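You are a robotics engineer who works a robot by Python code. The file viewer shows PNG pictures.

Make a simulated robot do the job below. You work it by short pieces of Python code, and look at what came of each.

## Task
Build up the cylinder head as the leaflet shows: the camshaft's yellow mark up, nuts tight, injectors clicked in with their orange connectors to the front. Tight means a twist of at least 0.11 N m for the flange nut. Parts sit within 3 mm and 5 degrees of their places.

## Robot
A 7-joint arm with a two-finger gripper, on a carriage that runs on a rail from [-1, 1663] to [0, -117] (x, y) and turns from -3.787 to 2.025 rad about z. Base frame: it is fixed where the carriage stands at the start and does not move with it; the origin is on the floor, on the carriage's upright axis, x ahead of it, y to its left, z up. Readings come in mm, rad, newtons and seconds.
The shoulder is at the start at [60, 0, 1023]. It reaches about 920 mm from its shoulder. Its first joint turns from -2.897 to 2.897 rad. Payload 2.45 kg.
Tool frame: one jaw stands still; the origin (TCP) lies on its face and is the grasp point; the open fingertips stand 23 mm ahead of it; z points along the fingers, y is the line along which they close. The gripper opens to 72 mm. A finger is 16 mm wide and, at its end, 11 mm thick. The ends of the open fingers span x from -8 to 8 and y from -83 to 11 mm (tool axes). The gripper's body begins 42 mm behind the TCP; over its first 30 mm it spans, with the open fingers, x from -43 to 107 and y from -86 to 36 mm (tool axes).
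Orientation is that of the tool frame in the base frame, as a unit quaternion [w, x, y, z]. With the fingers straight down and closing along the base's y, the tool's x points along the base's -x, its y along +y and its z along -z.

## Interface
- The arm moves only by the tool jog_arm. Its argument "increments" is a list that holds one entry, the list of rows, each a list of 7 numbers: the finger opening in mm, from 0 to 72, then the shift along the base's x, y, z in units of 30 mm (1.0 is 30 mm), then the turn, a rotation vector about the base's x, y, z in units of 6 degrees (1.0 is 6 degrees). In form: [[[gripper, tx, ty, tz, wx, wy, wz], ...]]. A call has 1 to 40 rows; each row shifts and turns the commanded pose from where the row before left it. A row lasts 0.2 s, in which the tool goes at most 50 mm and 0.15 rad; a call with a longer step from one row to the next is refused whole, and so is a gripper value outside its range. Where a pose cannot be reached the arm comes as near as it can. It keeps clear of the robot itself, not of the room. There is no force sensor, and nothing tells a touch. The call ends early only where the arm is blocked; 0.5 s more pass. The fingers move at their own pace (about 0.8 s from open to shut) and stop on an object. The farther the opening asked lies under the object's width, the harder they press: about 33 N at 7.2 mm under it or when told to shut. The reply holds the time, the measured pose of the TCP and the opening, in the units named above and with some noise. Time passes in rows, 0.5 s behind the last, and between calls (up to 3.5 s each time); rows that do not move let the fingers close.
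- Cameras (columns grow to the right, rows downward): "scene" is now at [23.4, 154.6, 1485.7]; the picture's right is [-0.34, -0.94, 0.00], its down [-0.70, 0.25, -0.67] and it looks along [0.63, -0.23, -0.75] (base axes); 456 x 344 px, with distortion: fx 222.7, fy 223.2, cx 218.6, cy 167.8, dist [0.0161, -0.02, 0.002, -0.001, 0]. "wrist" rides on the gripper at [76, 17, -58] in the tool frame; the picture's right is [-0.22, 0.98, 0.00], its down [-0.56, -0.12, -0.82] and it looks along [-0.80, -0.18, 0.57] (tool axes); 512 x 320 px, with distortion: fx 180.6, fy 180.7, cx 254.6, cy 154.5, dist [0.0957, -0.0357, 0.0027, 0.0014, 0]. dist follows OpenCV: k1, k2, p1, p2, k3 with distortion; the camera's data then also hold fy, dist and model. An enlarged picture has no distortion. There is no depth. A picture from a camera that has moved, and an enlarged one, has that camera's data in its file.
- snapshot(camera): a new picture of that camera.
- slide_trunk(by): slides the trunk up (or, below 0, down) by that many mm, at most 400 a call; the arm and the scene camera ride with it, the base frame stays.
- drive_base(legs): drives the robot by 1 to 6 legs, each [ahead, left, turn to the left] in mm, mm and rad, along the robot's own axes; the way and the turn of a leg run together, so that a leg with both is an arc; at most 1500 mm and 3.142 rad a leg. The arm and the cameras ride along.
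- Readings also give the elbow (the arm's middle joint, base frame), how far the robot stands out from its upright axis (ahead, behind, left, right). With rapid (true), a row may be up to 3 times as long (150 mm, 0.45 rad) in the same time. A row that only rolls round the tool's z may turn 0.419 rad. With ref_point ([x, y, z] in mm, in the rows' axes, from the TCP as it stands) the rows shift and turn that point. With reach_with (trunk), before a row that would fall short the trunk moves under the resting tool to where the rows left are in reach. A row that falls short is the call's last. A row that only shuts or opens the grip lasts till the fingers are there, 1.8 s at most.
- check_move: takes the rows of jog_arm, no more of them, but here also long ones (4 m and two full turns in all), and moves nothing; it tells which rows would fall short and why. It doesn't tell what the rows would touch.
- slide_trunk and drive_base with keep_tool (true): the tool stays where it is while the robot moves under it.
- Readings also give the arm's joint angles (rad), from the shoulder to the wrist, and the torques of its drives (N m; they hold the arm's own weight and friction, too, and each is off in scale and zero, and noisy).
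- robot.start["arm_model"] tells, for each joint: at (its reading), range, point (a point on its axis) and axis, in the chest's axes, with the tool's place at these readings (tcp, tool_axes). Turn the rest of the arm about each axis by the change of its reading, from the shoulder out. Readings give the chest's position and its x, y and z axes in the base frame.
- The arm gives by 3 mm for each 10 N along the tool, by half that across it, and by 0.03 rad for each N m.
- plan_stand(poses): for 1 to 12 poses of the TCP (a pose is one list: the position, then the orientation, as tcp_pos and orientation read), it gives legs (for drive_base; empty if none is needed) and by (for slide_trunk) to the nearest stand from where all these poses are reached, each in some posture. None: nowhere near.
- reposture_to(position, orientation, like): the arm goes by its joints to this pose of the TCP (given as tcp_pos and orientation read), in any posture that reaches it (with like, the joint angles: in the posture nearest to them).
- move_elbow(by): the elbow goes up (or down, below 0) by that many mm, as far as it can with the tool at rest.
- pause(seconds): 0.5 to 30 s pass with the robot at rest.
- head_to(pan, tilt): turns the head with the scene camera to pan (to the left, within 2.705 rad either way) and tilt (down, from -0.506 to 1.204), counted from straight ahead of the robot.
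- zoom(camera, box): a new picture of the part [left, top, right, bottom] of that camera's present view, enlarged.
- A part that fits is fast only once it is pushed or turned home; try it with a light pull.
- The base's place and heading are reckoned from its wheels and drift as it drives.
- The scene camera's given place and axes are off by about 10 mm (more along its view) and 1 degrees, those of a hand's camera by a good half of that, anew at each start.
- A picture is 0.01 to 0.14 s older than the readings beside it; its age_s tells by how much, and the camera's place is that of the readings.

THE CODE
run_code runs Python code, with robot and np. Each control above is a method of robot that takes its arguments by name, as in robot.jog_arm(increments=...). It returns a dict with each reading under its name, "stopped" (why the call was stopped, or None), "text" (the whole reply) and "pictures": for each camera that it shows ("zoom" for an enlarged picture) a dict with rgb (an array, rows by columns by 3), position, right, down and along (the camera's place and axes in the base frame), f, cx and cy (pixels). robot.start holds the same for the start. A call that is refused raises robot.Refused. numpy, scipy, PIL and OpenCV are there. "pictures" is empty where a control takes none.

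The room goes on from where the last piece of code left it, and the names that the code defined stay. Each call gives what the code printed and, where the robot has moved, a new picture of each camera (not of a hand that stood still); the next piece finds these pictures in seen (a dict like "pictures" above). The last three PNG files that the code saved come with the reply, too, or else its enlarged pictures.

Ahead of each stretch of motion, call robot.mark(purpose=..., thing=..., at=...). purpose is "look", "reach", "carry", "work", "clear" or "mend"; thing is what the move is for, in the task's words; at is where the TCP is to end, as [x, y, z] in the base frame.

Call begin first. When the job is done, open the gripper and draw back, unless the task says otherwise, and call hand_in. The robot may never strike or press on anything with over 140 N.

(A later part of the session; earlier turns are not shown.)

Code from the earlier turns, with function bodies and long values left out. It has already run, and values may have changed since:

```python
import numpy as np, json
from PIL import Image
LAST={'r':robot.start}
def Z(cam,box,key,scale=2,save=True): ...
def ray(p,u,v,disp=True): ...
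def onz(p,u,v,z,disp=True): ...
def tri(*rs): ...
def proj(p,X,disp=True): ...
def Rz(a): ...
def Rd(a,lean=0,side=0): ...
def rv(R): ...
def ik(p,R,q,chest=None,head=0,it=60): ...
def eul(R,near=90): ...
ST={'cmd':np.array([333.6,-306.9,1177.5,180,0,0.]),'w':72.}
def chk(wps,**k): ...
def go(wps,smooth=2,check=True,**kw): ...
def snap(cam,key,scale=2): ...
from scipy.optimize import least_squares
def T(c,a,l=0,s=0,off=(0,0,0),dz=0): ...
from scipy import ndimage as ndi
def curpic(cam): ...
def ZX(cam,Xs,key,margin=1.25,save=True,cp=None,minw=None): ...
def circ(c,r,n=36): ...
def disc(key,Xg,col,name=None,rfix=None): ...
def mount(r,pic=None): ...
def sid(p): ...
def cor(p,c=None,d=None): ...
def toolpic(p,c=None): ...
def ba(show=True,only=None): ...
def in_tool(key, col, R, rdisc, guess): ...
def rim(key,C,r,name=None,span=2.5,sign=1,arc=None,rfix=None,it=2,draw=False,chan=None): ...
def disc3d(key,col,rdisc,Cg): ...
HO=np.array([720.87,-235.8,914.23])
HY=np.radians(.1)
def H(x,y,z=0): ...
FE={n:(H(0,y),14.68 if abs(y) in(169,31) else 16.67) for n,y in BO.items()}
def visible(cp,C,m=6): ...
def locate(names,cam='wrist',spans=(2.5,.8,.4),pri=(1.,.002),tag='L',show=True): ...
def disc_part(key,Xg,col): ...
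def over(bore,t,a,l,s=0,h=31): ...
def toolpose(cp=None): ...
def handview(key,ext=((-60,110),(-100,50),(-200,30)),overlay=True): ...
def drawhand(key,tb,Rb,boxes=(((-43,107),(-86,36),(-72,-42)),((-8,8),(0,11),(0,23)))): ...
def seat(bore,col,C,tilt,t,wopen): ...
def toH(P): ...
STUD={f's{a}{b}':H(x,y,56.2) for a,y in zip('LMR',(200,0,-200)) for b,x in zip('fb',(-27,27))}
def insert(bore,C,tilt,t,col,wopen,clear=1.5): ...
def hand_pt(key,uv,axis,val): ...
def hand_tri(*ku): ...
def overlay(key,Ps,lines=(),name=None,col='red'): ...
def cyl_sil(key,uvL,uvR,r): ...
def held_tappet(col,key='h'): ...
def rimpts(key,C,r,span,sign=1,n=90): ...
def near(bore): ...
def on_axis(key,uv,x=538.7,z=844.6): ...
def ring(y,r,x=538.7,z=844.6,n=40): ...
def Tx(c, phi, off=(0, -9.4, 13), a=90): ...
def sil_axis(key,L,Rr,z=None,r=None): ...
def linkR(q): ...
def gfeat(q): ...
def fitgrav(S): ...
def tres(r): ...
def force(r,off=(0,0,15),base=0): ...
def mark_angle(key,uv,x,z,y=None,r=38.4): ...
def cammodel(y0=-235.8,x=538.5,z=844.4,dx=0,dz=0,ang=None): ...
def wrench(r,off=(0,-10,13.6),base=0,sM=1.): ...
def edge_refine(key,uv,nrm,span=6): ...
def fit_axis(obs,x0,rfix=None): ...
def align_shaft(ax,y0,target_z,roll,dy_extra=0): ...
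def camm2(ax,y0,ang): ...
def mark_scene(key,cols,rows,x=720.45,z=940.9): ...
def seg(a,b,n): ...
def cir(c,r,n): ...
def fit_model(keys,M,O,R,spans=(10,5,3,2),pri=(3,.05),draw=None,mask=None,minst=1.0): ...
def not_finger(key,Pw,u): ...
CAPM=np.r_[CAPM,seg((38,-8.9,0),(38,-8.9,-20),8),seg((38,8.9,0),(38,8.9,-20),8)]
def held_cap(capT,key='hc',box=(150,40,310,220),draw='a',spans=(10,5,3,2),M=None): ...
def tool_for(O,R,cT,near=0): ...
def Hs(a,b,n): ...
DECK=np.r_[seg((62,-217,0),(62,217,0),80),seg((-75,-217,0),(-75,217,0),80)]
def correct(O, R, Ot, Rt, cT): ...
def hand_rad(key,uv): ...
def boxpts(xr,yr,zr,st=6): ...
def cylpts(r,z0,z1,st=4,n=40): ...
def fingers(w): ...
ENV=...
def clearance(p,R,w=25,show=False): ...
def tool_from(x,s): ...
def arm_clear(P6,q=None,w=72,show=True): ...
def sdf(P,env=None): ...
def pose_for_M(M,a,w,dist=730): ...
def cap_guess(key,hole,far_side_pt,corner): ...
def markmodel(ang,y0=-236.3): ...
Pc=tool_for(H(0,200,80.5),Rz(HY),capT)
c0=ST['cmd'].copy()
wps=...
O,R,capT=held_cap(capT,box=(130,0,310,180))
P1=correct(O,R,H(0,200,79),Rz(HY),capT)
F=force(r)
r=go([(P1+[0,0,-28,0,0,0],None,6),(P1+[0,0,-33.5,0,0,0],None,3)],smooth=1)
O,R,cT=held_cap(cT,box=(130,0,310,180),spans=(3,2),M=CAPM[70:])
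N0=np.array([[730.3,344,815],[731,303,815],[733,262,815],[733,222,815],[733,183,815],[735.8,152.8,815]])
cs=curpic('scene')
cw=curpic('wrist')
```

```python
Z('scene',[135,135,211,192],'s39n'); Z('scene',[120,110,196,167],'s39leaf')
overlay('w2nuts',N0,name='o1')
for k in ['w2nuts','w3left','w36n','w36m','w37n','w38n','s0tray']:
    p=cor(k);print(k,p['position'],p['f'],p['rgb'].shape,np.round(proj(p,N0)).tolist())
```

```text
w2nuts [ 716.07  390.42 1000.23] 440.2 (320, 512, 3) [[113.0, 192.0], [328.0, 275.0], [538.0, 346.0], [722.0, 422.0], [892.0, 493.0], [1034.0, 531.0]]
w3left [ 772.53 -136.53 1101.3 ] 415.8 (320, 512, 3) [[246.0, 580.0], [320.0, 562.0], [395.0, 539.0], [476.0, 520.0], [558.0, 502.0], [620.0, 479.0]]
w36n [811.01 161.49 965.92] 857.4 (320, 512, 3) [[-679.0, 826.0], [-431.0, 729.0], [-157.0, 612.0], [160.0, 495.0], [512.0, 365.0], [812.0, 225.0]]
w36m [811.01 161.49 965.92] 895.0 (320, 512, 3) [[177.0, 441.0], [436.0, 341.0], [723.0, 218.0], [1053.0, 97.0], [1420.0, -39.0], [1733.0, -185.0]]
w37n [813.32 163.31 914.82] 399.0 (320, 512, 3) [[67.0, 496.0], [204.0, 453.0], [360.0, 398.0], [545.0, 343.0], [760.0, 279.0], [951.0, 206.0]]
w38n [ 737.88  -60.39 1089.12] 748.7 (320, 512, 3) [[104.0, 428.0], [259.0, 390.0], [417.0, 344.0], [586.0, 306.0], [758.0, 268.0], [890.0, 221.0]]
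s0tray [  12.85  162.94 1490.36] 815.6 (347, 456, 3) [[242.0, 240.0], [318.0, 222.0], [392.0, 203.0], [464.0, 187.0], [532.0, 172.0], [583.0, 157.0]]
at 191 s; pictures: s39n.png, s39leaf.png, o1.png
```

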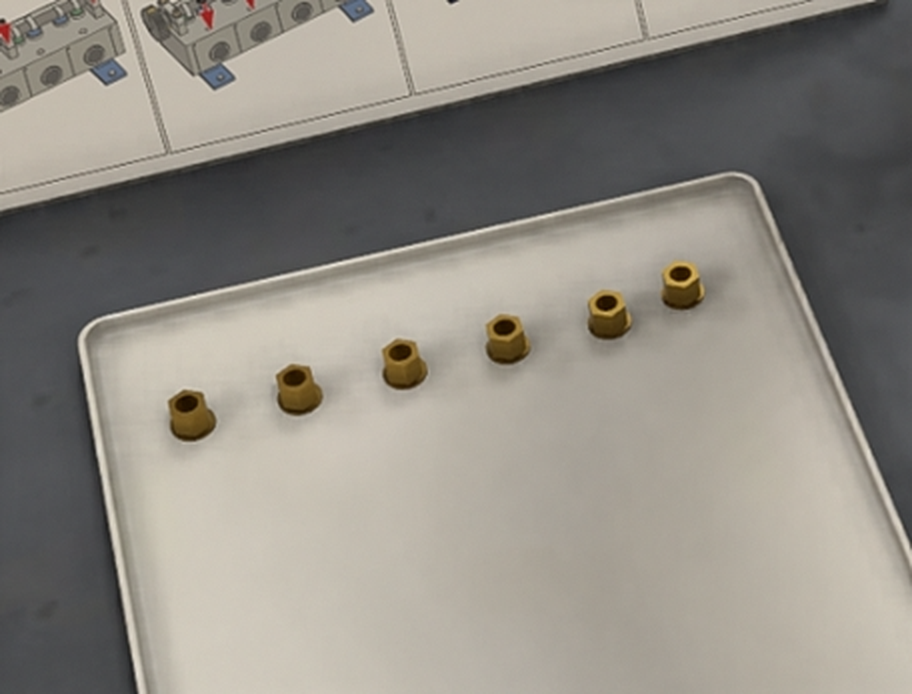

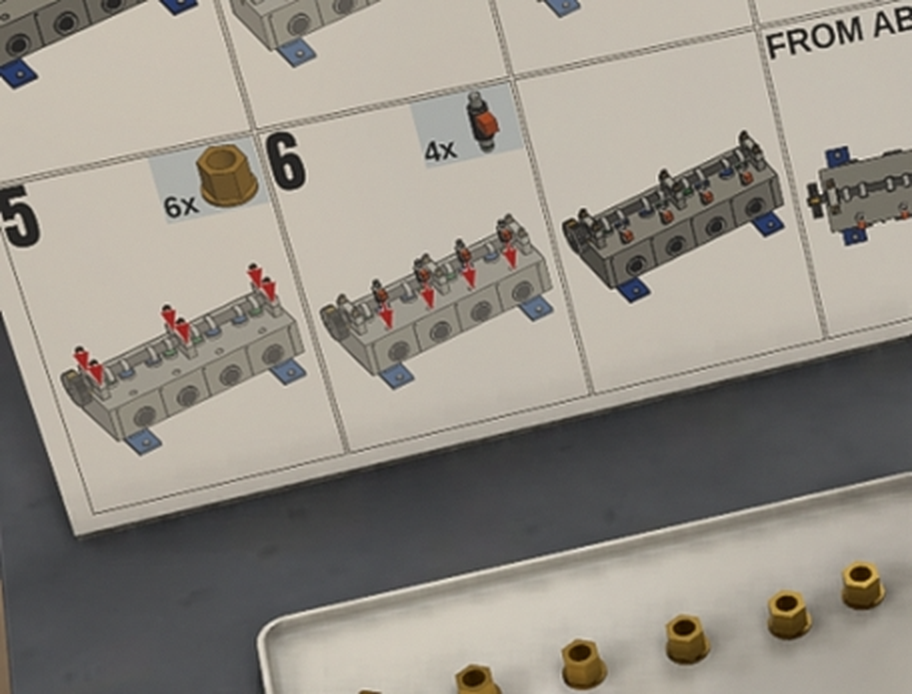

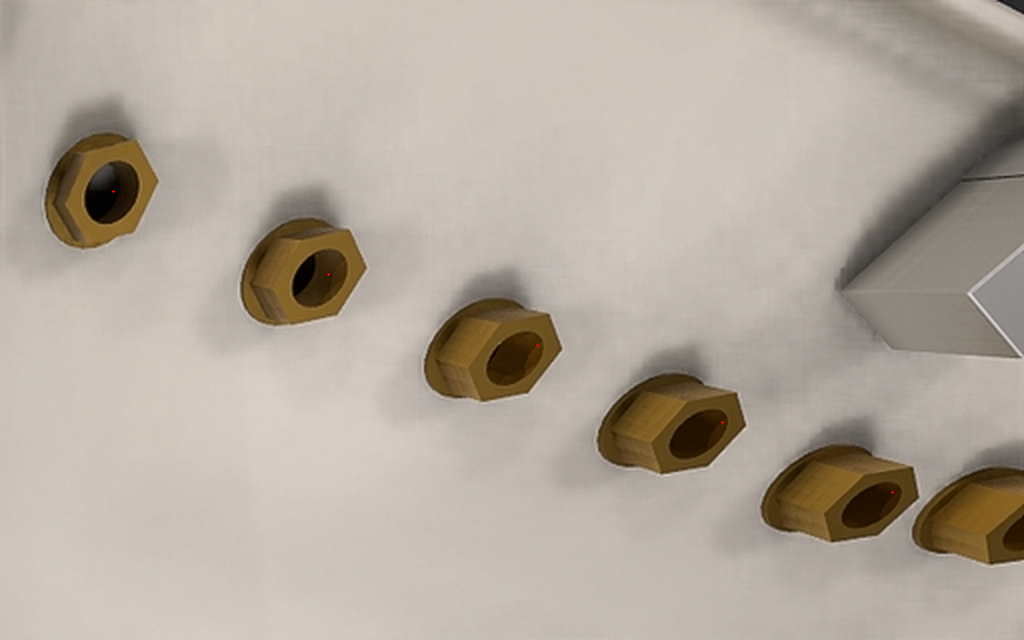

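```python
p=cor('w2nuts');print(p['cx'],p['cy'],p['along'])
for k in ['w36m','w37n','w38n']:
    overlay(k,N0,name='o_'+k)
for (u,v) in [(66,205),(84,151),(137,139),(157,181),(135,232),(86,240)]:
    print(onz(p,u,v,815))
```

```text
-128.3 406.1 [-0.57 -0.12 -0.81]
[726.3  350.46 815.  ]
[733.71 351.36 815.  ]
[737.66 344.07 815.  ]
[733.76 337.94 815.  ]
[726.44 337.49 815.  ]
[722.9  344.74 815.  ]
at 191 s; pictures: o_w36m.png, o_w37n.png, o_w38n.png
```

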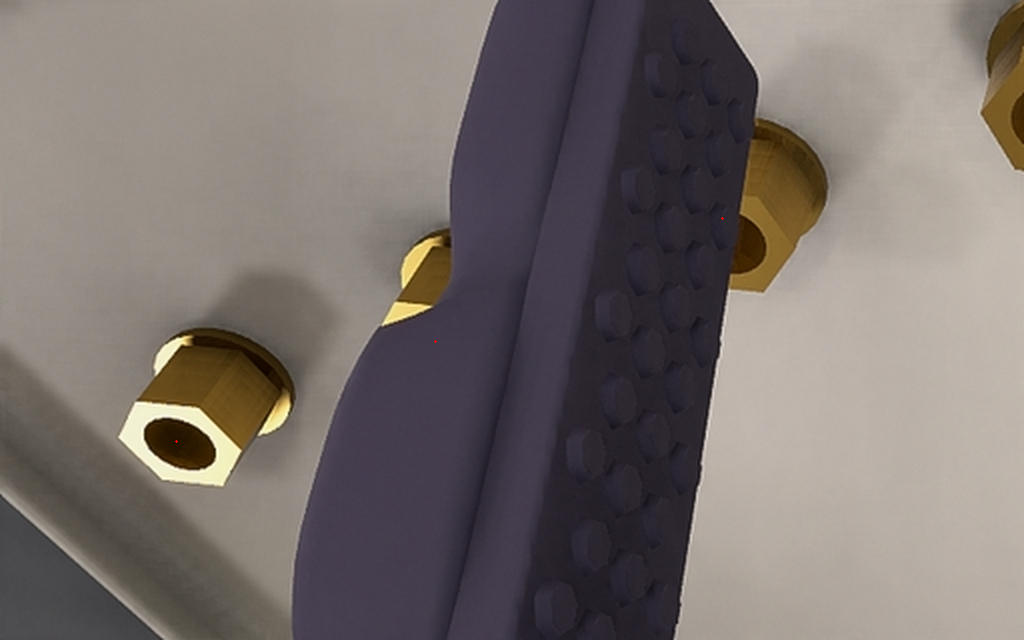

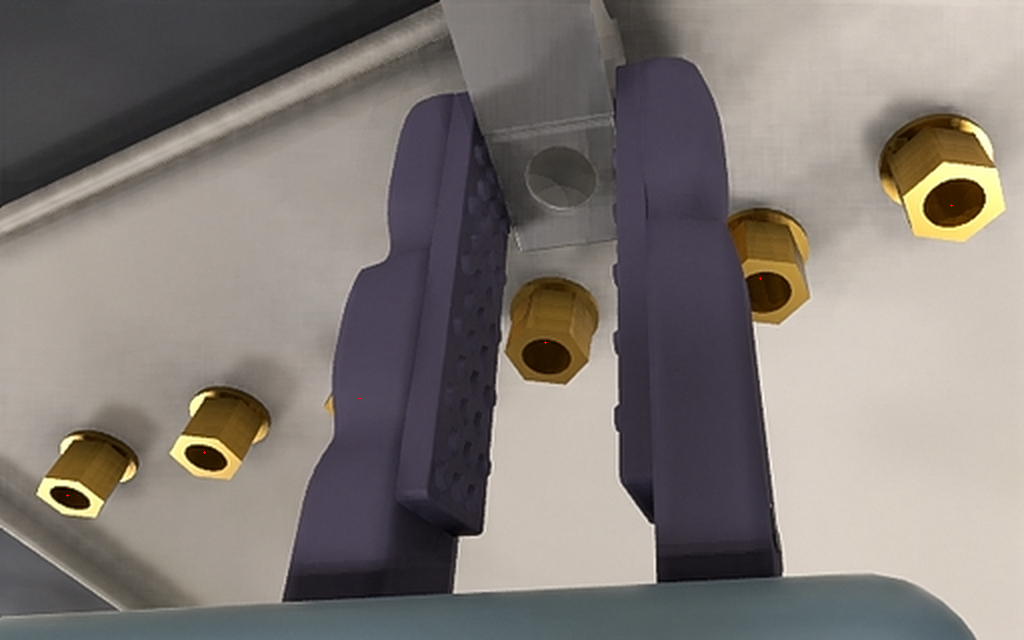

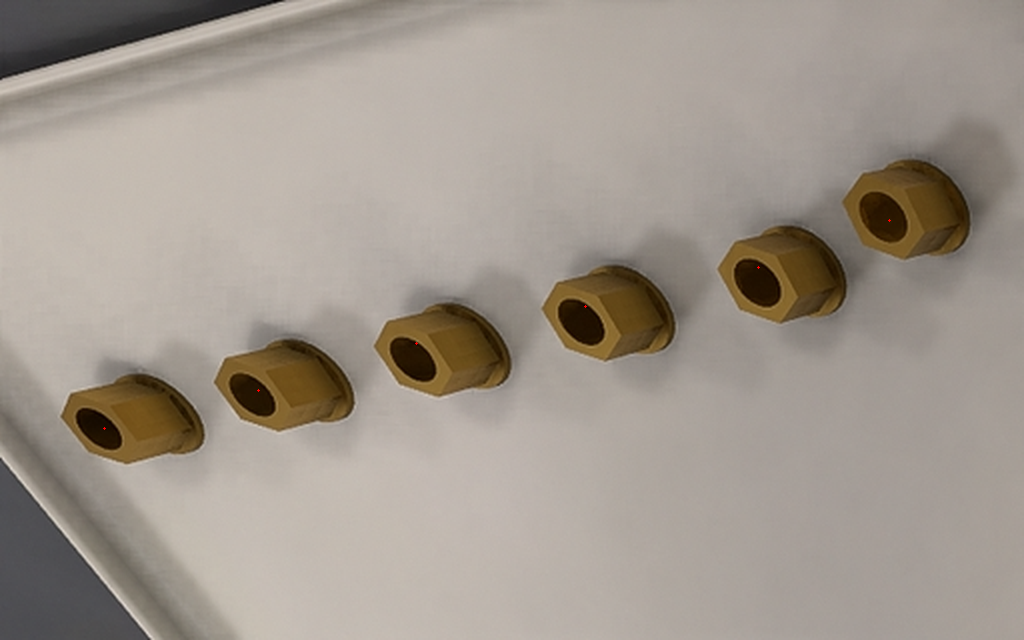

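```python
def hexpts(af,z=0,ang=0):
    t=np.radians(np.arange(7)*60+ang);return np.c_[af/np.sqrt(3)*np.cos(t),af/np.sqrt(3)*np.sin(t),z+0*t]
def nutmodel(af=13,rh=4.2):
    P=hexpts(af);return np.r_[np.concatenate([seg(P[i],P[i+1],6) for i in range(6)]),cir([0,0,0],rh,24)]
obs={'w2nuts':[(111,191),(319,277),(515,357),(698,433),(872,504),None],
     'w38n':[(99,429),(252,395),(413,358),(581,322),(757,283),(883,217)],
     'w37n':[(70,497),(206,457),None,(546,356),(765,292),(953,203)],
     'w36m':[(180,443),None,None,None,None,None],
     's39n':[(188,403),(295,376),(401,351),(505,327),(607,302),(680,273)]}
NUT=[]
for i in range(6):
    X_,e=tri(*[ray(cor(k),*obs[k][i]) for k in obs if obs[k][i] and k!='s39n']);print(i+1,X_,e, onz(cor('s39n'),*obs['s39n'][i],X_[2]));NUT.append(X_)
NUT=np.array(NUT)
def nutlines(c,R=np.eye(3),af=13,h=15,rf=8.5):
    c=np.array(c);L=[hexpts(af),circ([0,0,0],4.2,24)[list(range(24))+[0]],circ([0,0,-h],rf,24)[list(range(24))+[0]]]
    return [l@R.T+c for l in L]
overlay('w37n',[],sum([nutlines(c) for c in NUT],[]),name='o1');overlay('w38n',[],sum([nutlines(c) for c in NUT],[]),name='o2');overlay('w36m',[],sum([nutlines(c) for c in NUT],[]),name='o3')
```

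```text
1 [730.07 344.17 815.12] [0.3, 0.64, 0.5, 0.37] [730.51 343.45 815.12]
2 [730.14 304.18 815.2 ] [0.22, 0.59, 0.71] [731.19 303.6  815.2 ]
3 [730.52 264.45 815.32] [0.19, 0.19] [730.94 263.53 815.32]
4 [730.31 224.03 815.12] [0.31, 0.6, 0.68] [730.74 223.56 815.12]
5 [730.41 183.9  815.25] [0.49, 0.61, 0.78] [730.97 183.5  815.25]
6 [736.78 152.73 816.06] [0.21, 0.21] [736.27 152.97 816.06]
at 191 s; pictures: o1.png, o2.png, o3.png
```

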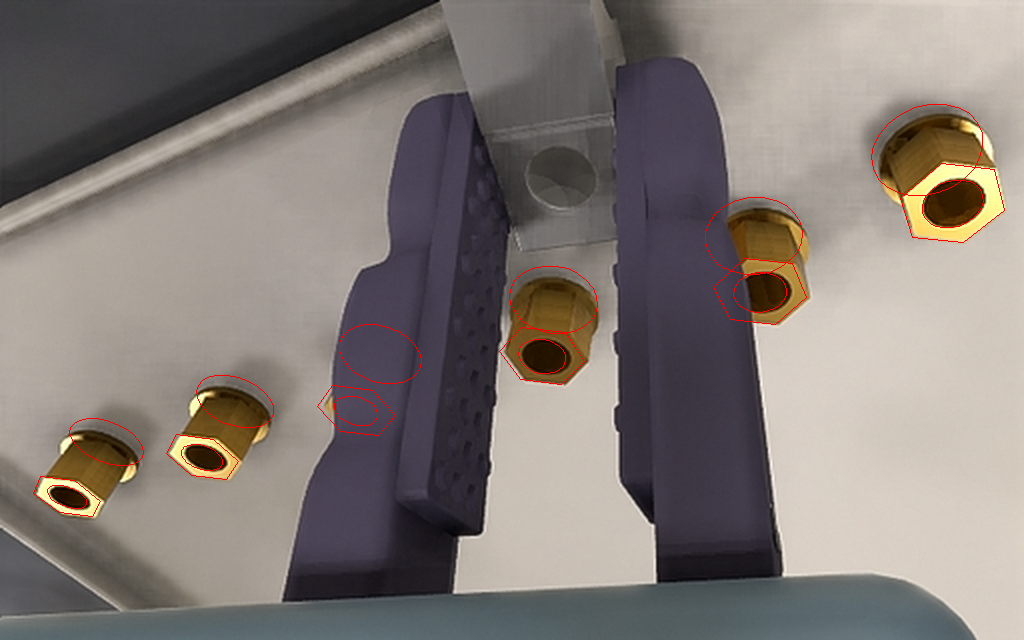

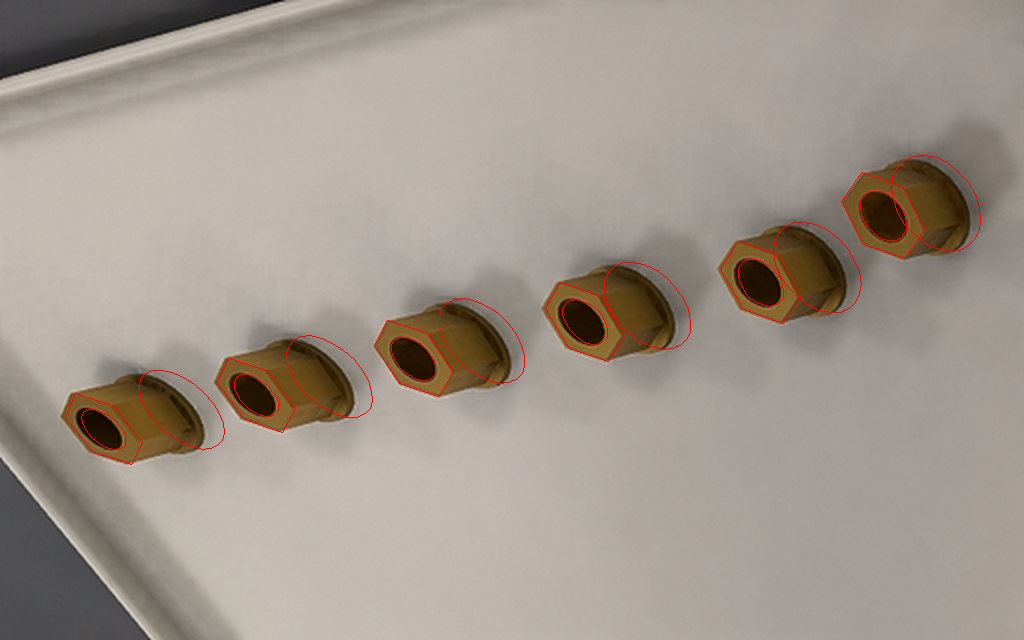

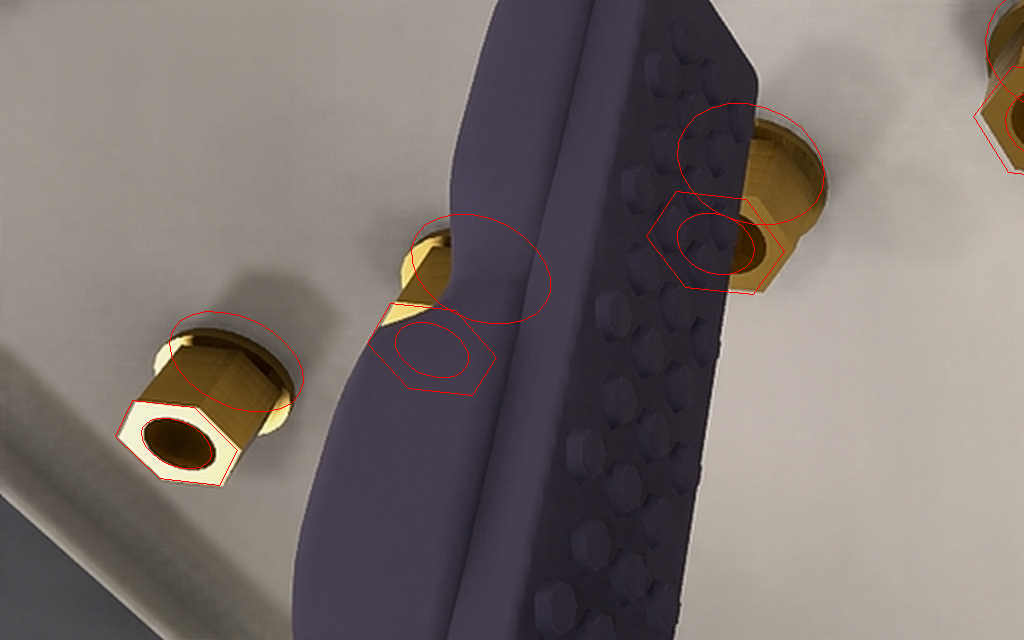

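```python
print(ENV)
r=LAST['r'];q0=np.array(r['joint angles']);ch=np.array(r['chest position'])
NUT[:,2]=815.2;NUT[:5,0]=730.3;NUT[:5,1]=[344.1,304.1,264.1,224.0,184.0];NUT[5,:2]=[736.5,152.8]
NO=np.array([0,-6.3,13.8])  # nut top centre in tool frame
for nm,c in [('n1',NUT[0]),('Lf',STUD['sLf']+[0,0,12]),('Lb',STUD['sLb']+[0,0,12])]:
    q=q0.copy()
    for a in [0,60,120,180,240,300]:
        P=T(c,a,0,0,NO);q,e=ik(P[:3],Rd(*P[3:]),q,ch);print(nm,a,np.round(q,2),round(e,2))
tb,Rb=toolpose()
z=Rb[:,2]
for ref in [None,list(Rb@NO)]:
    rows=[[8.,0,0,0,*(z*np.degrees(.41)/6)]]
    try:
        kw={} if ref is None else {'ref_point':[float(x) for x in ref]}
        print(robot.check_move(increments=[[[float(x) for x in rr] for rr in rows]],**kw)['text'])
    except Exception as e: print('ref',e)
```

```text
{'head': ((646, 782.6), (-453.5, -18.3), (830, 914.3)), 'port1': ((780, 788), (-108, -64), (840, 888)), 'port2': ((780, 788), (-208, -164), (840, 888)), 'pedL': ((683, 759), (-45, -27), (914, 941.5)), 'studL': ((743.5, 752), (-40, -31.5), (914, 971)), 'pedM': ((683, 759), (-245, -227), (914, 971)), 'shaft': ((709, 733), (-450, 0), (929, 953.5)), 'gear': ((682, 759), (-5, 24), (902, 980)), 'bench': ((450, 1100), (-700, 470), (700, 799)), 'plate': ((611, 832), (-91, -41), (790, 806)), 'bolt': ((809, 825), (-74, -58), (790, 814))}
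n1 0 [-0.51  1.45 -0.67  0.72  0.36  1.34  2.81] 0.0
n1 60 [-0.44  1.44 -0.48  0.64  0.16  1.33  1.85] 0.0
n1 120 [-0.4   1.44 -0.3   0.62 -0.04  1.32  0.89] 0.0
n1 180 [-0.36  1.4  -0.11  0.67 -0.22  1.26 -0.07] 0.0
n1 240 [-0.3   1.37  0.07  0.74 -0.41  1.21 -1.02] 0.0
n1 300 [-0.24  1.37  0.24  0.76 -0.61  1.21 -2.  ] 0.0
Lf 0 [-0.03  1.04 -0.62  1.12  0.2   1.35  2.18] 0.0
Lf 60 [ 0.09  1.   -0.35  1.09 -0.03  1.3   1.3 ] 0.0
Lf 120 [ 0.19  0.97 -0.09  1.11 -0.26  1.26  0.41] 0.0
Lf 180 [ 0.31  0.96  0.15  1.14 -0.48  1.24 -0.5 ] 0.0
Lf 240 [ 0.42  0.96  0.36  1.17 -0.69  1.25 -1.43] 0.0
Lf 300 [ 0.51  1.    0.55  1.16 -0.88  1.31 -2.41] 0.0
Lb 0 [ 0.05  1.21 -0.63  0.7   0.12  1.61  2.21] 0.0
Lb 60 [ 0.11  1.2  -0.42  0.65 -0.07  1.6   1.25] 0.0
Lb 120 [ 0.15  1.17 -0.23  0.67 -0.25  1.56  0.29] 0.0
Lb 180 [ 0.21  1.14 -0.03  0.74 -0.41  1.51 -0.67] 0.0
Lb 240 [ 0.28  1.12  0.16  0.78 -0.58  1.48 -1.64] 0.0
Lb 300 [ 0.34  1.14  0.32  0.77 -0.74  1.51 -2.64] 0.0
every row is in reach
every row is in reach
at 191 s; pictures: scene, wrist
```

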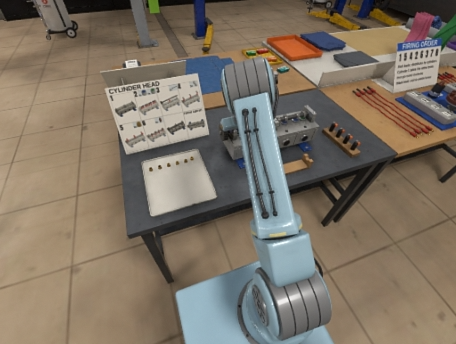

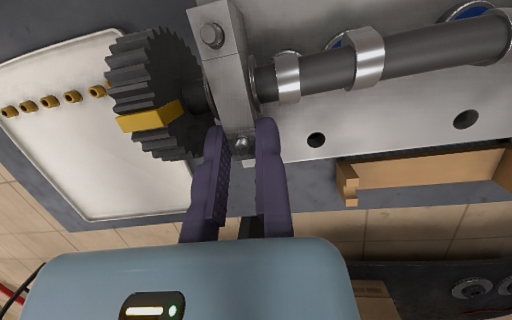

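```python
c0=ST['cmd'].copy();ty=Rd(*c0[3:])[:,1];print(ty)
robot.mark(purpose='clear',thing='left cap',at=[float(x) for x in c0[:3]+[0,-1.5,55]])
r=go([(c0+[0,0,1,0,0,0],22.5,2),(c0+[*(ty[:2]*1.5),2,0,0,0],22.5,2),(c0+[*(ty[:2]*1.5),14,0,0,0],22.5,12),(c0+[*(ty[:2]*1.5),52,0,-3,0],22.5,20)],smooth=1)
Pn=T(NUT[0],120,0,0,NO+[0,-3,0])
robot.mark(purpose='reach',thing='flange nut 1',at=[float(x) for x in Pn[:3]])
wps=[(np.r_[705,70,1025,32,16,0],22.5),(np.r_[Pn[0],Pn[1]-25,Pn[2]+85,104,2,0],22.5),(Pn+[0,0,24,0,0,0],22.5,25)]
print(chk(wps))
r=go(wps)
cp=curpic('wrist');ZX('wrist',np.r_[circ(NUT[0],22),circ(NUT[0]+[0,0,25],18),circ(NUT[0]-[0,0,12],18)],'w40',cp=cp,save=False)
overlay('w40',[],sum([nutlines(c,h=12.2) for c in NUT[:2]],[]),name='o1')
```

```text
[-0. -1. -0.]
t 192.1 meas [ 687.6  -47.1 1023.5] [ 0.22 22.37  0.07] err [-2.14 -0.63 -1.5   0.27  0.23  0.03] w 22.3 stop None
   q [0.007, 0.817, -0.482, 1.491, 0.607, 0.759, 2.061] tau [0.66, -24.27, -3.12, -7.5, 0.19, 0.04, 0.14] chest [-1.0, 122.1, 1101.9]
('every row is in reach', 19)
t 196.4 meas [737.1 347.9 852.9] [120.15   0.14   0.21] err [-1.25 -0.85 -0.1   0.15  0.14  0.21] w 22.3 stop None
   q [-0.365, 1.386, -0.155, 0.635, -0.204, 1.335, 0.93] tau [0.76, -30.68, -1.13, -7.87, -0.14, 0.24, 0.03] chest [-1.0, 122.1, 1101.9]
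at 196 s; pictures: scene, wrist, o1.png
```

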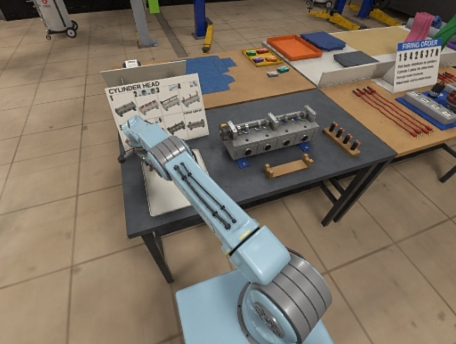

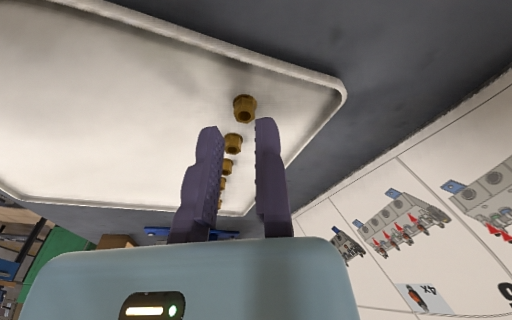

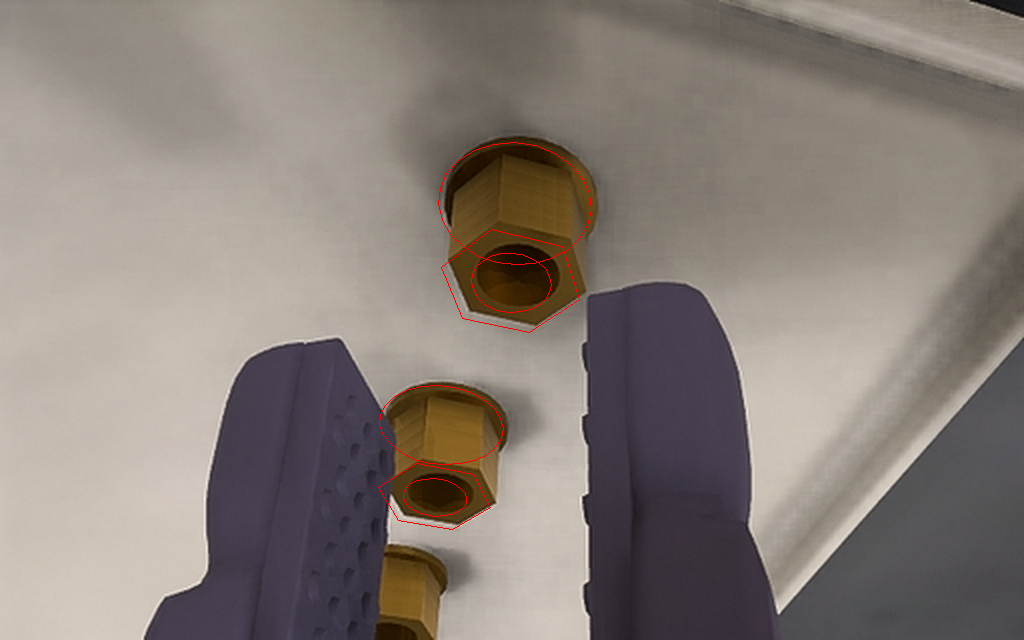

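```python
NM=nutmodel(13,4.2)
def fitnut(key,c,R=np.eye(3),pri=(2,.01),draw='o1',spans=(8,4,2,1.5),mask=None,M=None):
    O,R,n,e=fit_model([key],NM if M is None else M,c,R,spans=spans,pri=pri,mask=mask)
    if draw: overlay(key,[],nutlines(O,R,h=12.2),name=draw)
    return O,R,n,e
O,R,n,e=fitnut('w40',NUT[0],pri=(2,.02));print(O,np.degrees(rv(R)),n,e)
tb,Rb=toolpose(cp);print('tool',tb,eul(Rb,120),'nut in tool',(O-tb)@Rb)
print(onz(cor('w40'),*proj(cor('w40'),O)[0],815.2))
ZX('scene',np.array([H(-40,240,0),H(40,-220,70)]),'s40')
```

```text
[730.65 345.51 815.31] [-0.01  0.1   0.03] [60] 0.24642329056437107
tool [737.79 350.05 851.7 ] [120.25   0.28   0.22] nut in tool [-0.5  -8.32 36.42]
[730.67 345.42 815.2 ]
at 196 s; pictures: o1.png, s40.png
```

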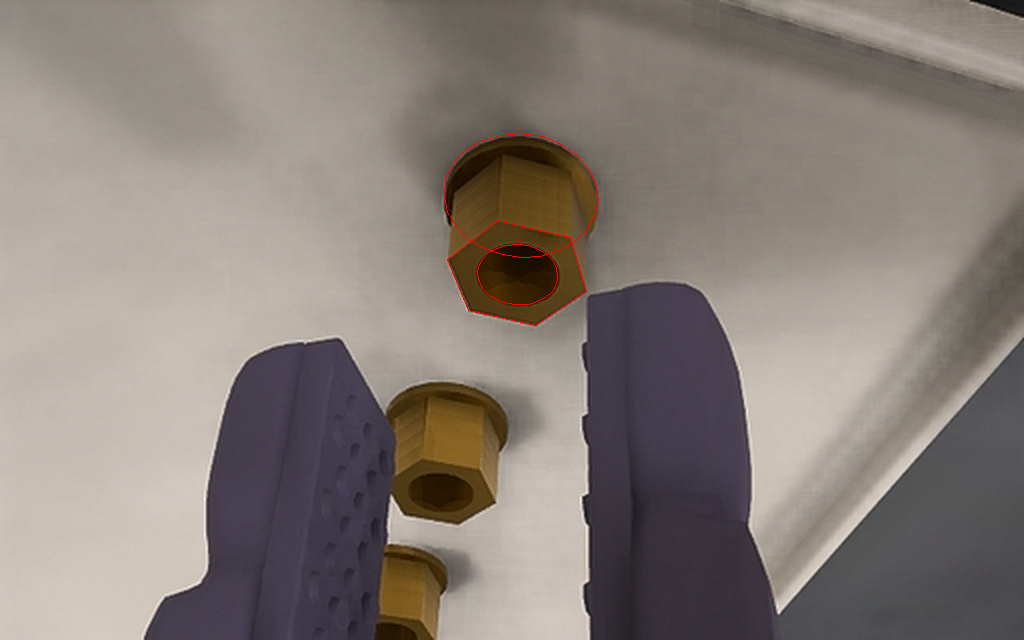

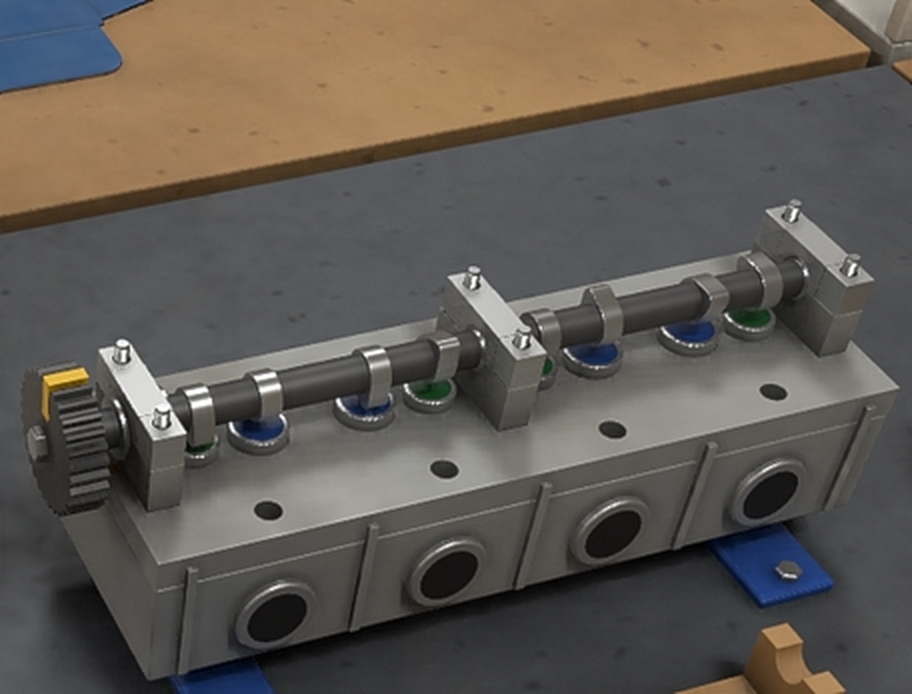

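```python
def pick_nut(O,tb,Rb,name,no=NO,w=5):
    c0=ST['cmd'].copy();Rt=Rd(*c0[3:]);d=(O-Rb@no)-tb   # shift that puts nut at 'no'
    ty=Rt[:,1]
    P=c0+[*d,0,0,0]
    robot.mark(purpose='reach',thing=name,at=[float(x) for x in P[:3]])
    r=go([(P+[*(ty*2.0+[0,0,6]),0,0,0],None,14),(P+[*(ty*2.0),0,0,0],None,6),(P+[*(ty*.2),0,0,0],w,1.0)],smooth=1)
    return r
r=pick_nut(O,tb,Rb,'flange nut 1')
print(force(r))
cp=curpic('wrist');tb,Rb=toolpose(cp);c=tb+Rb@NO
ZX('wrist',np.r_[circ(c,14),circ(c-[0,0,12],14)],'w41',cp=cp,save=False)
O,R,n,e=fitnut('w41',c,pri=(1,.02));print(O,np.degrees(rv(R)),n,e,'in tool',(O-tb)@Rb)
```

```text
t 198.2 meas [735.3 348.2 831.4] [120.     0.14   0.21] err [-1.6   0.75  1.01 -0.    0.14  0.21] w 12.7 stop None
   q [-0.363, 1.422, -0.152, 0.623, -0.194, 1.306, 0.944] tau [1.19, -30.87, -0.71, -7.63, -0.03, 0.18, 0.03] chest [-1.1, 122.2, 1101.9]
(array([-0.12, -0.05,  0.25]), 0.9)
[731.09 346.38 816.87] [0.75 1.16 0.91] [52] 0.6201678650227858 in tool [ 1.33 -5.58 13.03]
at 198 s; pictures: scene, wrist, o1.png
```

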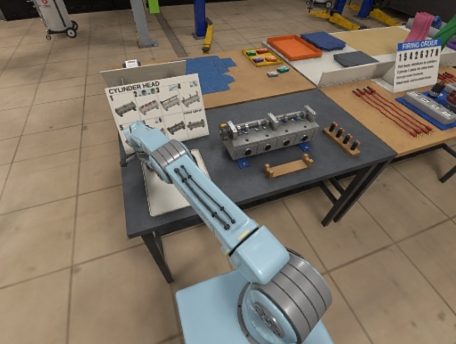

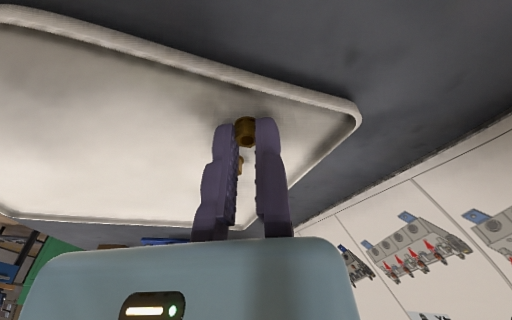

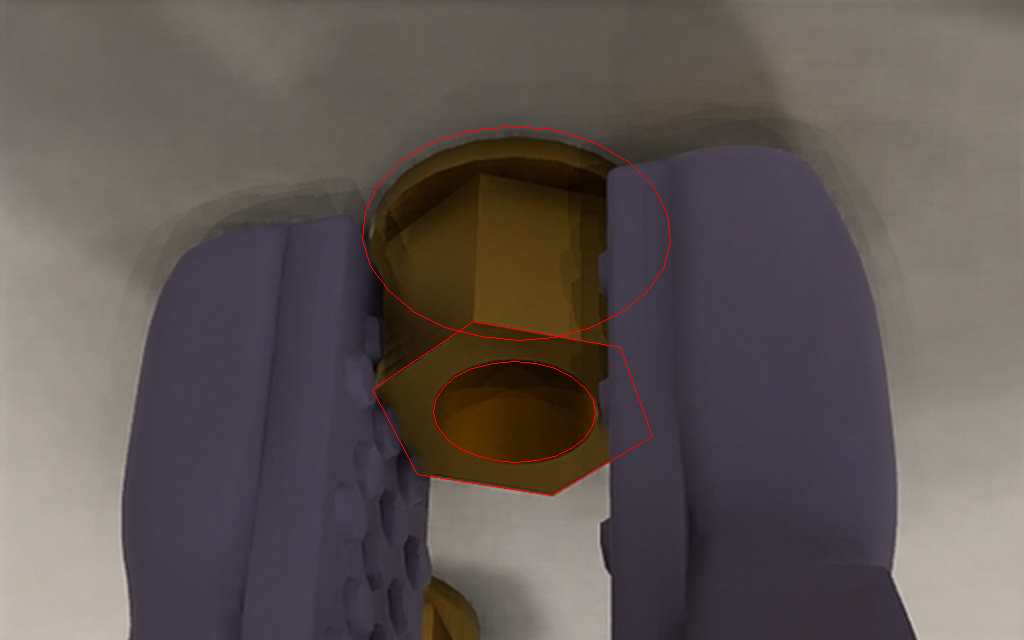

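```python
def edges(key,Pw,Tw,sp=3):
    p=cor(key);g=ndi.gaussian_filter(p['rgb'].astype(float),(.7,.7,0))
    u=proj(p,Pw,False);u2=proj(p,Pw+Tw*.1,False);tg=u2-u;tg/=np.linalg.norm(tg,axis=1)[:,None];nr=np.c_[-tg[:,1],tg[:,0]]
    ts=np.arange(-sp-1,sp+1.01,.1);S=u[:,None]+ts[None,:,None]*nr[:,None]
    I=np.stack([ndi.map_coordinates(g[...,c],[S[...,1],S[...,0]],order=1,mode='nearest') for c in range(3)],-1)
    D=np.linalg.norm(ndi.gaussian_filter1d(I,5,axis=1,order=1,mode='nearest'),axis=2)*10
    j=D.argmax(1);return S[np.arange(len(u)),j],nr,(j>4)&(j<len(ts)-5)&(D.max(1)>.8)
def arc(c,r,a0,a1,n):
    t=np.radians(np.linspace(a0,a1,n));return np.c_[c[0]+r*np.cos(t),c[1]+r*np.sin(t),c[2]+0*t,-np.sin(t),np.cos(t),0*t]
def nutM(view,rh=4.2,h=12.2,rf=8.5,t=1.4,span=60):
    P=hexpts(13);k=int(round(view/60))%6
    return np.r_[np.concatenate([seg(P[i],P[i+1],6) for i in range(6)]),cir([0,0,0],rh,24),arc([0,0,-h],rf,view-span,view+span,14),arc([0,0,-h+t],rf,view-span*.7,view+span*.7,10),seg(P[k]-[0,0,1],P[k]-[0,0,9],5)]
views=[('w40',np.array([730.65,345.5,815.3])),('w37n',NUT[5].copy()),('w36m',NUT[0].copy()),('w37n',NUT[1].copy()),('w2nuts',NUT[3].copy()),('w38n',NUT[3].copy())]
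x=np.r_[4.2,12.2,8.5,1.4,np.concatenate([v[1] for v in views])];x0=x.copy()
va=[np.degrees(np.arctan2(*(cor(k)['position']-c)[[1,0]])) for k,c in views]
for sp in [4,2,1.5,1.2]:
    D=[]
    for i,(k,c) in enumerate(views):
        M=nutM(va[i],*x[:4]);D.append(edges(k,M[:,:3]+x[4+3*i:7+3*i],M[:,3:],sp))
    def f(x):
        res=[]
        for i,(k,c) in enumerate(views):
            M=nutM(va[i],*x[:4]);E,nr,ok=D[i];e=((proj(cor(k),M[:,:3]+x[4+3*i:7+3*i],False)-E)*nr).sum(1)[ok]/.3;res.append(np.sign(e)*np.sqrt(np.log1p(e**2)))
        return np.r_[np.concatenate(res),(x[4:]-x0[4:])/3]
    x=least_squares(f,x).x
print(x[:4]);print(x[4:].reshape(-1,3))
ND=x[:4].copy()
M=nutM(va[0],*ND);overlay('w40',M[:,:3]+x[4:7],name='o1')
```

```text
[ 4.32 11.95  8.4  -0.  ]
[[730.66 345.4  815.19]
 [736.3  152.4  815.16]
 [730.38 342.81 815.98]
 [730.05 303.29 815.32]
 [730.14 224.29 815.05]
 [730.59 224.42 815.49]]
at 198 s; pictures: o1.png
```

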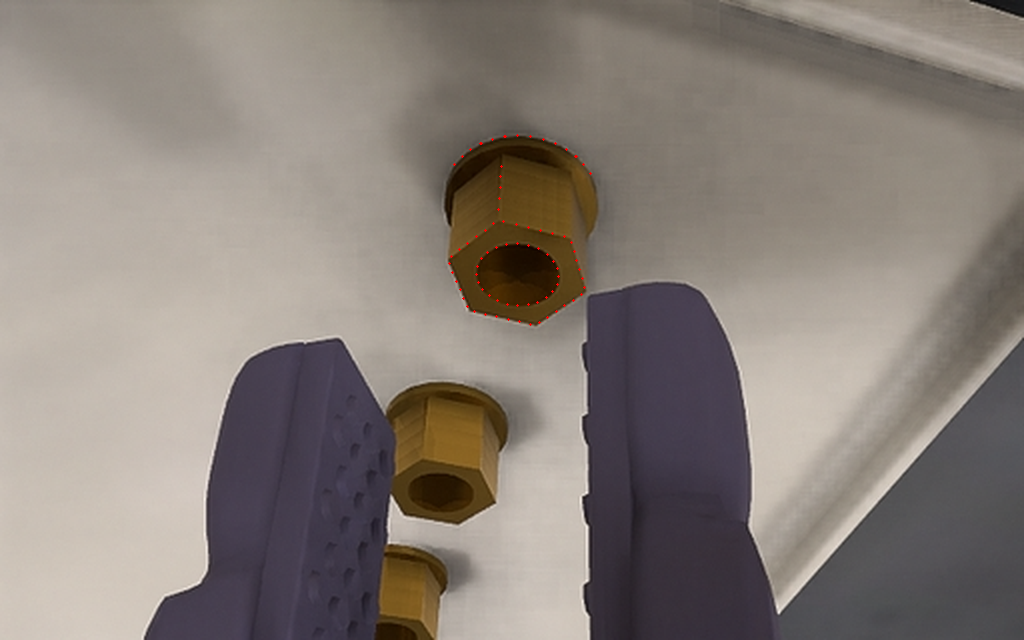

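```python
def nutM(view,span=55):
    P=hexpts(13);k=int(round(view/60))%6
    return np.r_[np.concatenate([seg(P[i],P[i+1],8) for i in range(6)]),cir([0,0,0],4.3,30),arc([0,0,-11.95],8.4,view-span,view+span,20),seg(P[k]-[0,0,1],P[k]-[0,0,9],6)]
def nutlines(c,R=np.eye(3),**k):
    c=np.array(c);L=[hexpts(13),circ([0,0,0],4.3,24)[list(range(24))+[0]],circ([0,0,-11.95],8.4,24)[list(range(24))+[0]]]
    return [l@R.T+c for l in L]
def fitnut(key,c,R=np.eye(3),pri=(2,.02),draw='o1',spans=(10,5,2.5,1.5,1.2)):
    v=(cor(key)['position']-c)@R;M=nutM(np.degrees(np.arctan2(v[1],v[0])))
    O,R,n,e=fit_model([key],M,c,R,spans=spans,pri=pri,mask=not_finger,minst=.5)
    if draw: overlay(key,[],nutlines(O,R),name=draw)
    return O,R,n,round(e,2)
O,R,n,e=fitnut('w41',c);print(O,np.degrees(rv(R)),n,e,'in tool',(O-tb)@Rb, np.degrees(rv(Rb.T@R@Rd(120))))
print(tb)
```

```text
[730.3 224.  815.2] [0. 0. 0.] [0] 0.0 in tool [-104.19  -67.58   14.56] [-0.25 -0.22  0.07]
[736.66 348.02 829.88]
at 198 s; pictures: o1.png
```

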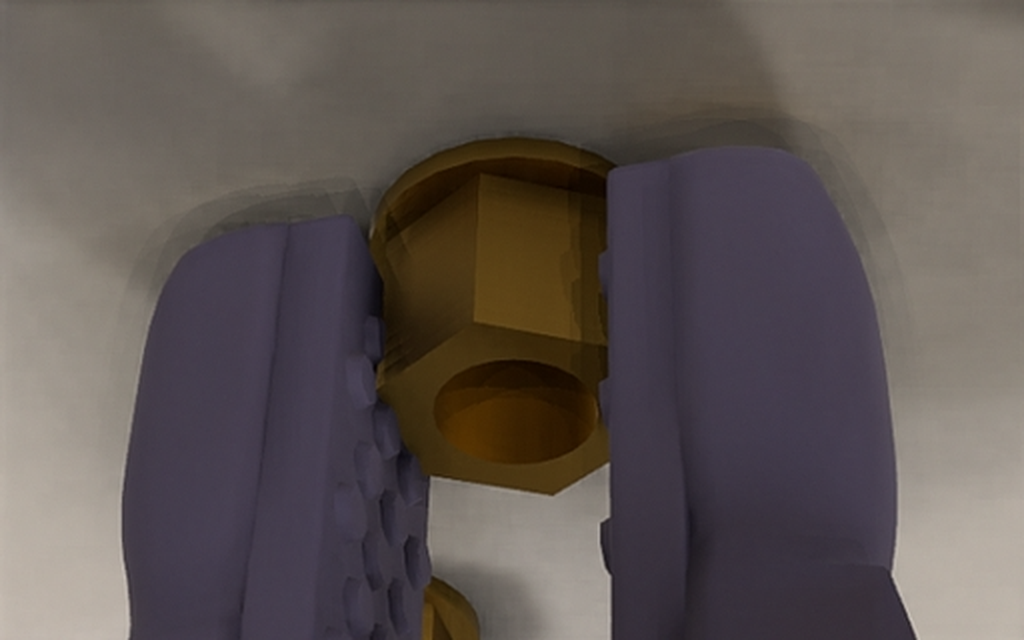

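```python
RT0=np.diag([1.,-1,-1])   # nut axes in tool frame (upright, corner toward the camera)
def held_nut(cp=None,no=NO,RT=RT0,key='hn',draw='o1',pri=(2,.02)):
    cp=curpic('wrist') if cp is None else cp
    tb,Rb=toolpose(cp);c=tb+Rb@np.array(no);R=Rb@RT
    ZX('wrist',np.r_[circ(c,14),circ(c-[0,0,12],14)],key,cp=cp,save=False)
    O,R,n,e=fitnut(key,c,R,pri=pri,draw=draw)
    oT=(O-tb)@Rb;RTn=Rb.T@R
    print('nut world',O,'in tool',oT,'rot in tool',np.degrees(rv(RTn@RT0.T)),n,e)
    return oT,RTn
oT,RTn=held_nut(cp)
```

```text
nut world [731.44 345.02 815.7 ] in tool [-0.03 -5.96 14.2 ] rot in tool [ 0.16  0.02 -1.28] [79] 0.34
at 198 s; pictures: o1.png
```

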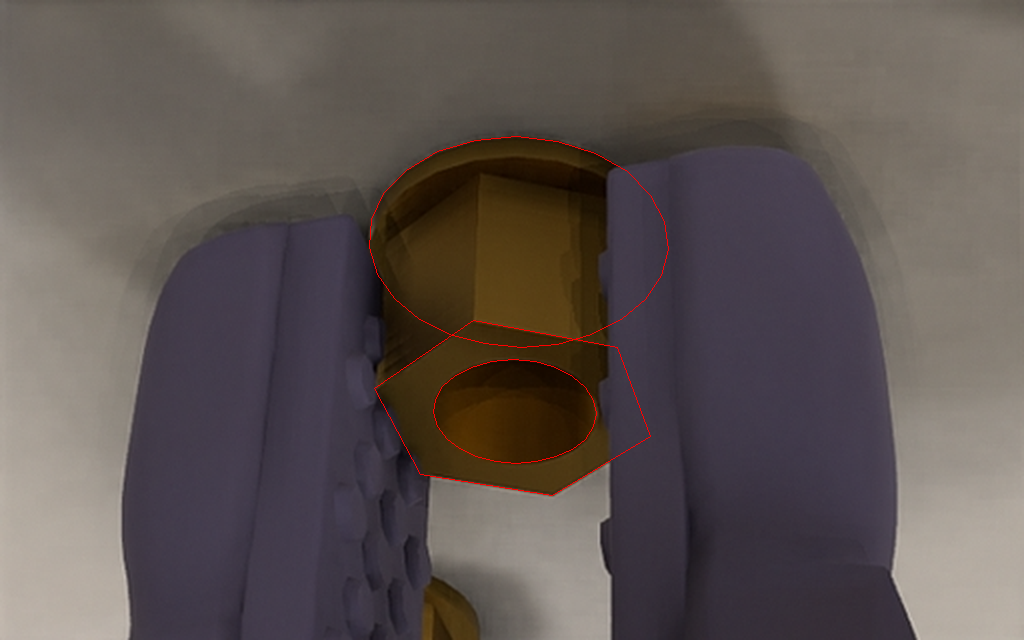

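```python
NO=np.array([0,-6.1,14.1])
S=STUD['sLb'];print(S,FE['sLb'])
c0=ST['cmd'].copy();Ps=T(S+[0,0,12+13],290,0,0,oT)
robot.mark(purpose='carry',thing='flange nut 1',at=[float(x) for x in Ps[:3]])
wps=[(c0+[0,0,22,0,0,0],None,14),(np.r_[735,250,960,185,0,0],None),(np.r_[742,80,1032,250,0,0],None),(Ps+[0,6,18,-6,0,0],None),(Ps,None,12)]
print(chk(wps))
r=go(wps)
cp=locate(['sLb','sLf','inj1','inj2'],spans=(2.5,.8,.6,.4))
oT,RTn=held_nut(cp,oT,draw=None)
tb,Rb=toolpose(cp);print('tool',tb,eul(Rb,290),'stud in tool',(S-tb)@Rb)
ZX('wrist',np.r_[circ(S,22),circ(S+[0,0,25],14),circ(S-[0,0,9],14)],'w42',cp=cp,save=False)
overlay('w42',[],nutlines(tb+Rb@oT,Rb@RTn)+[circ(S,3.1),circ(S-[0,0,8.9],4)],name='o1')
```

```text
[747.52 -35.75 970.43] (array([747.52, -35.75, 970.43]), 3.1)
('every row is in reach', 28)
t 204.1 meas [ 740.6  -37.8 1010.7] [289.95  -0.25  -0.04] err [-1.33  0.02  1.07 -0.05 -0.25 -0.04] w 12.7 stop None
   q [0.353, 1.119, 0.358, 0.773, -0.784, 1.539, -2.466] tau [1.15, -30.01, 2.07, -7.66, -0.03, -0.1, 0.01] chest [-0.9, 122.1, 1101.9]
locate [0.38 0.18 0.1 ] [-0.06 -0.04 -0.01] {'sLb': 54, 'sLf': 46}
nut world [746.87 -35.72 995.67] in tool [-0.11 -5.97 14.32] rot in tool [ 0.05 -0.09 -1.33] [88] 0.35
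tool [ 741.3   -37.89 1009.99] [289.97  -0.13   0.05] stud in tool [ 0.2  -6.54 39.56]
at 204 s; pictures: scene, wrist, o1.png
```

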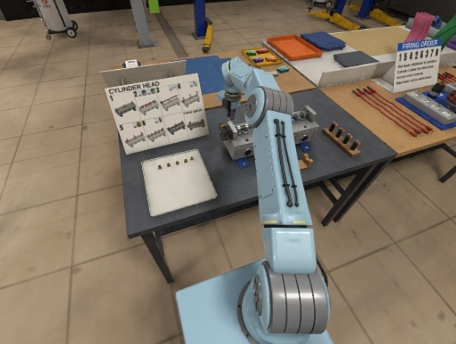

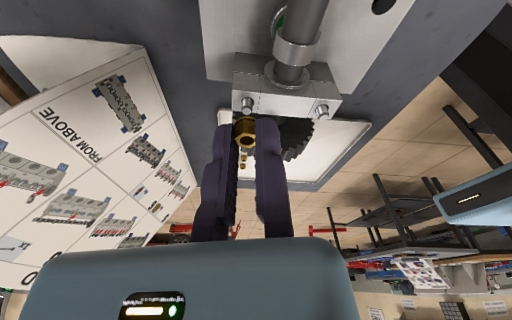

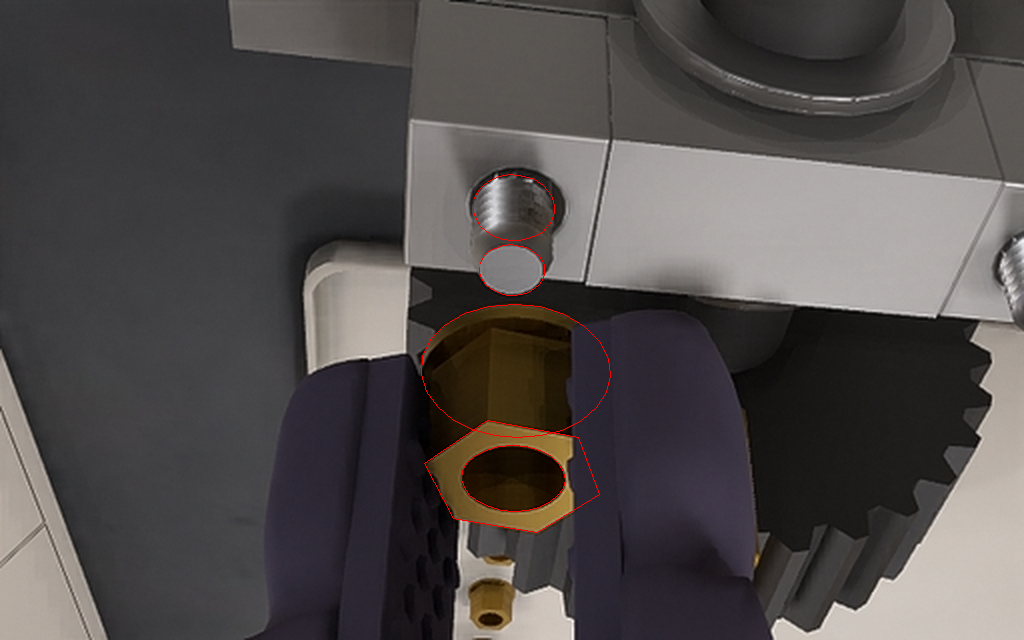

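```python
ZX('wrist',np.r_[circ(S,6),circ(S-[0,0,9],6)],'w42s',cp=cp,minw=50)
p=cor('w42s');d=p['position']-S;d[2]=0;d/=np.linalg.norm(d)
overlay('w42s',[S+d*4-[0,0,z] for z in range(0,10)],name='o1')
print(force(r),tres(r))
```

```text
(array([-0.05,  0.06,  0.51]), 1.5) [ 0.16 -0.07 -0.05  0.48  0.   -0.04 -0.  ]
at 204 s; pictures: w42s.png, o1.png
```

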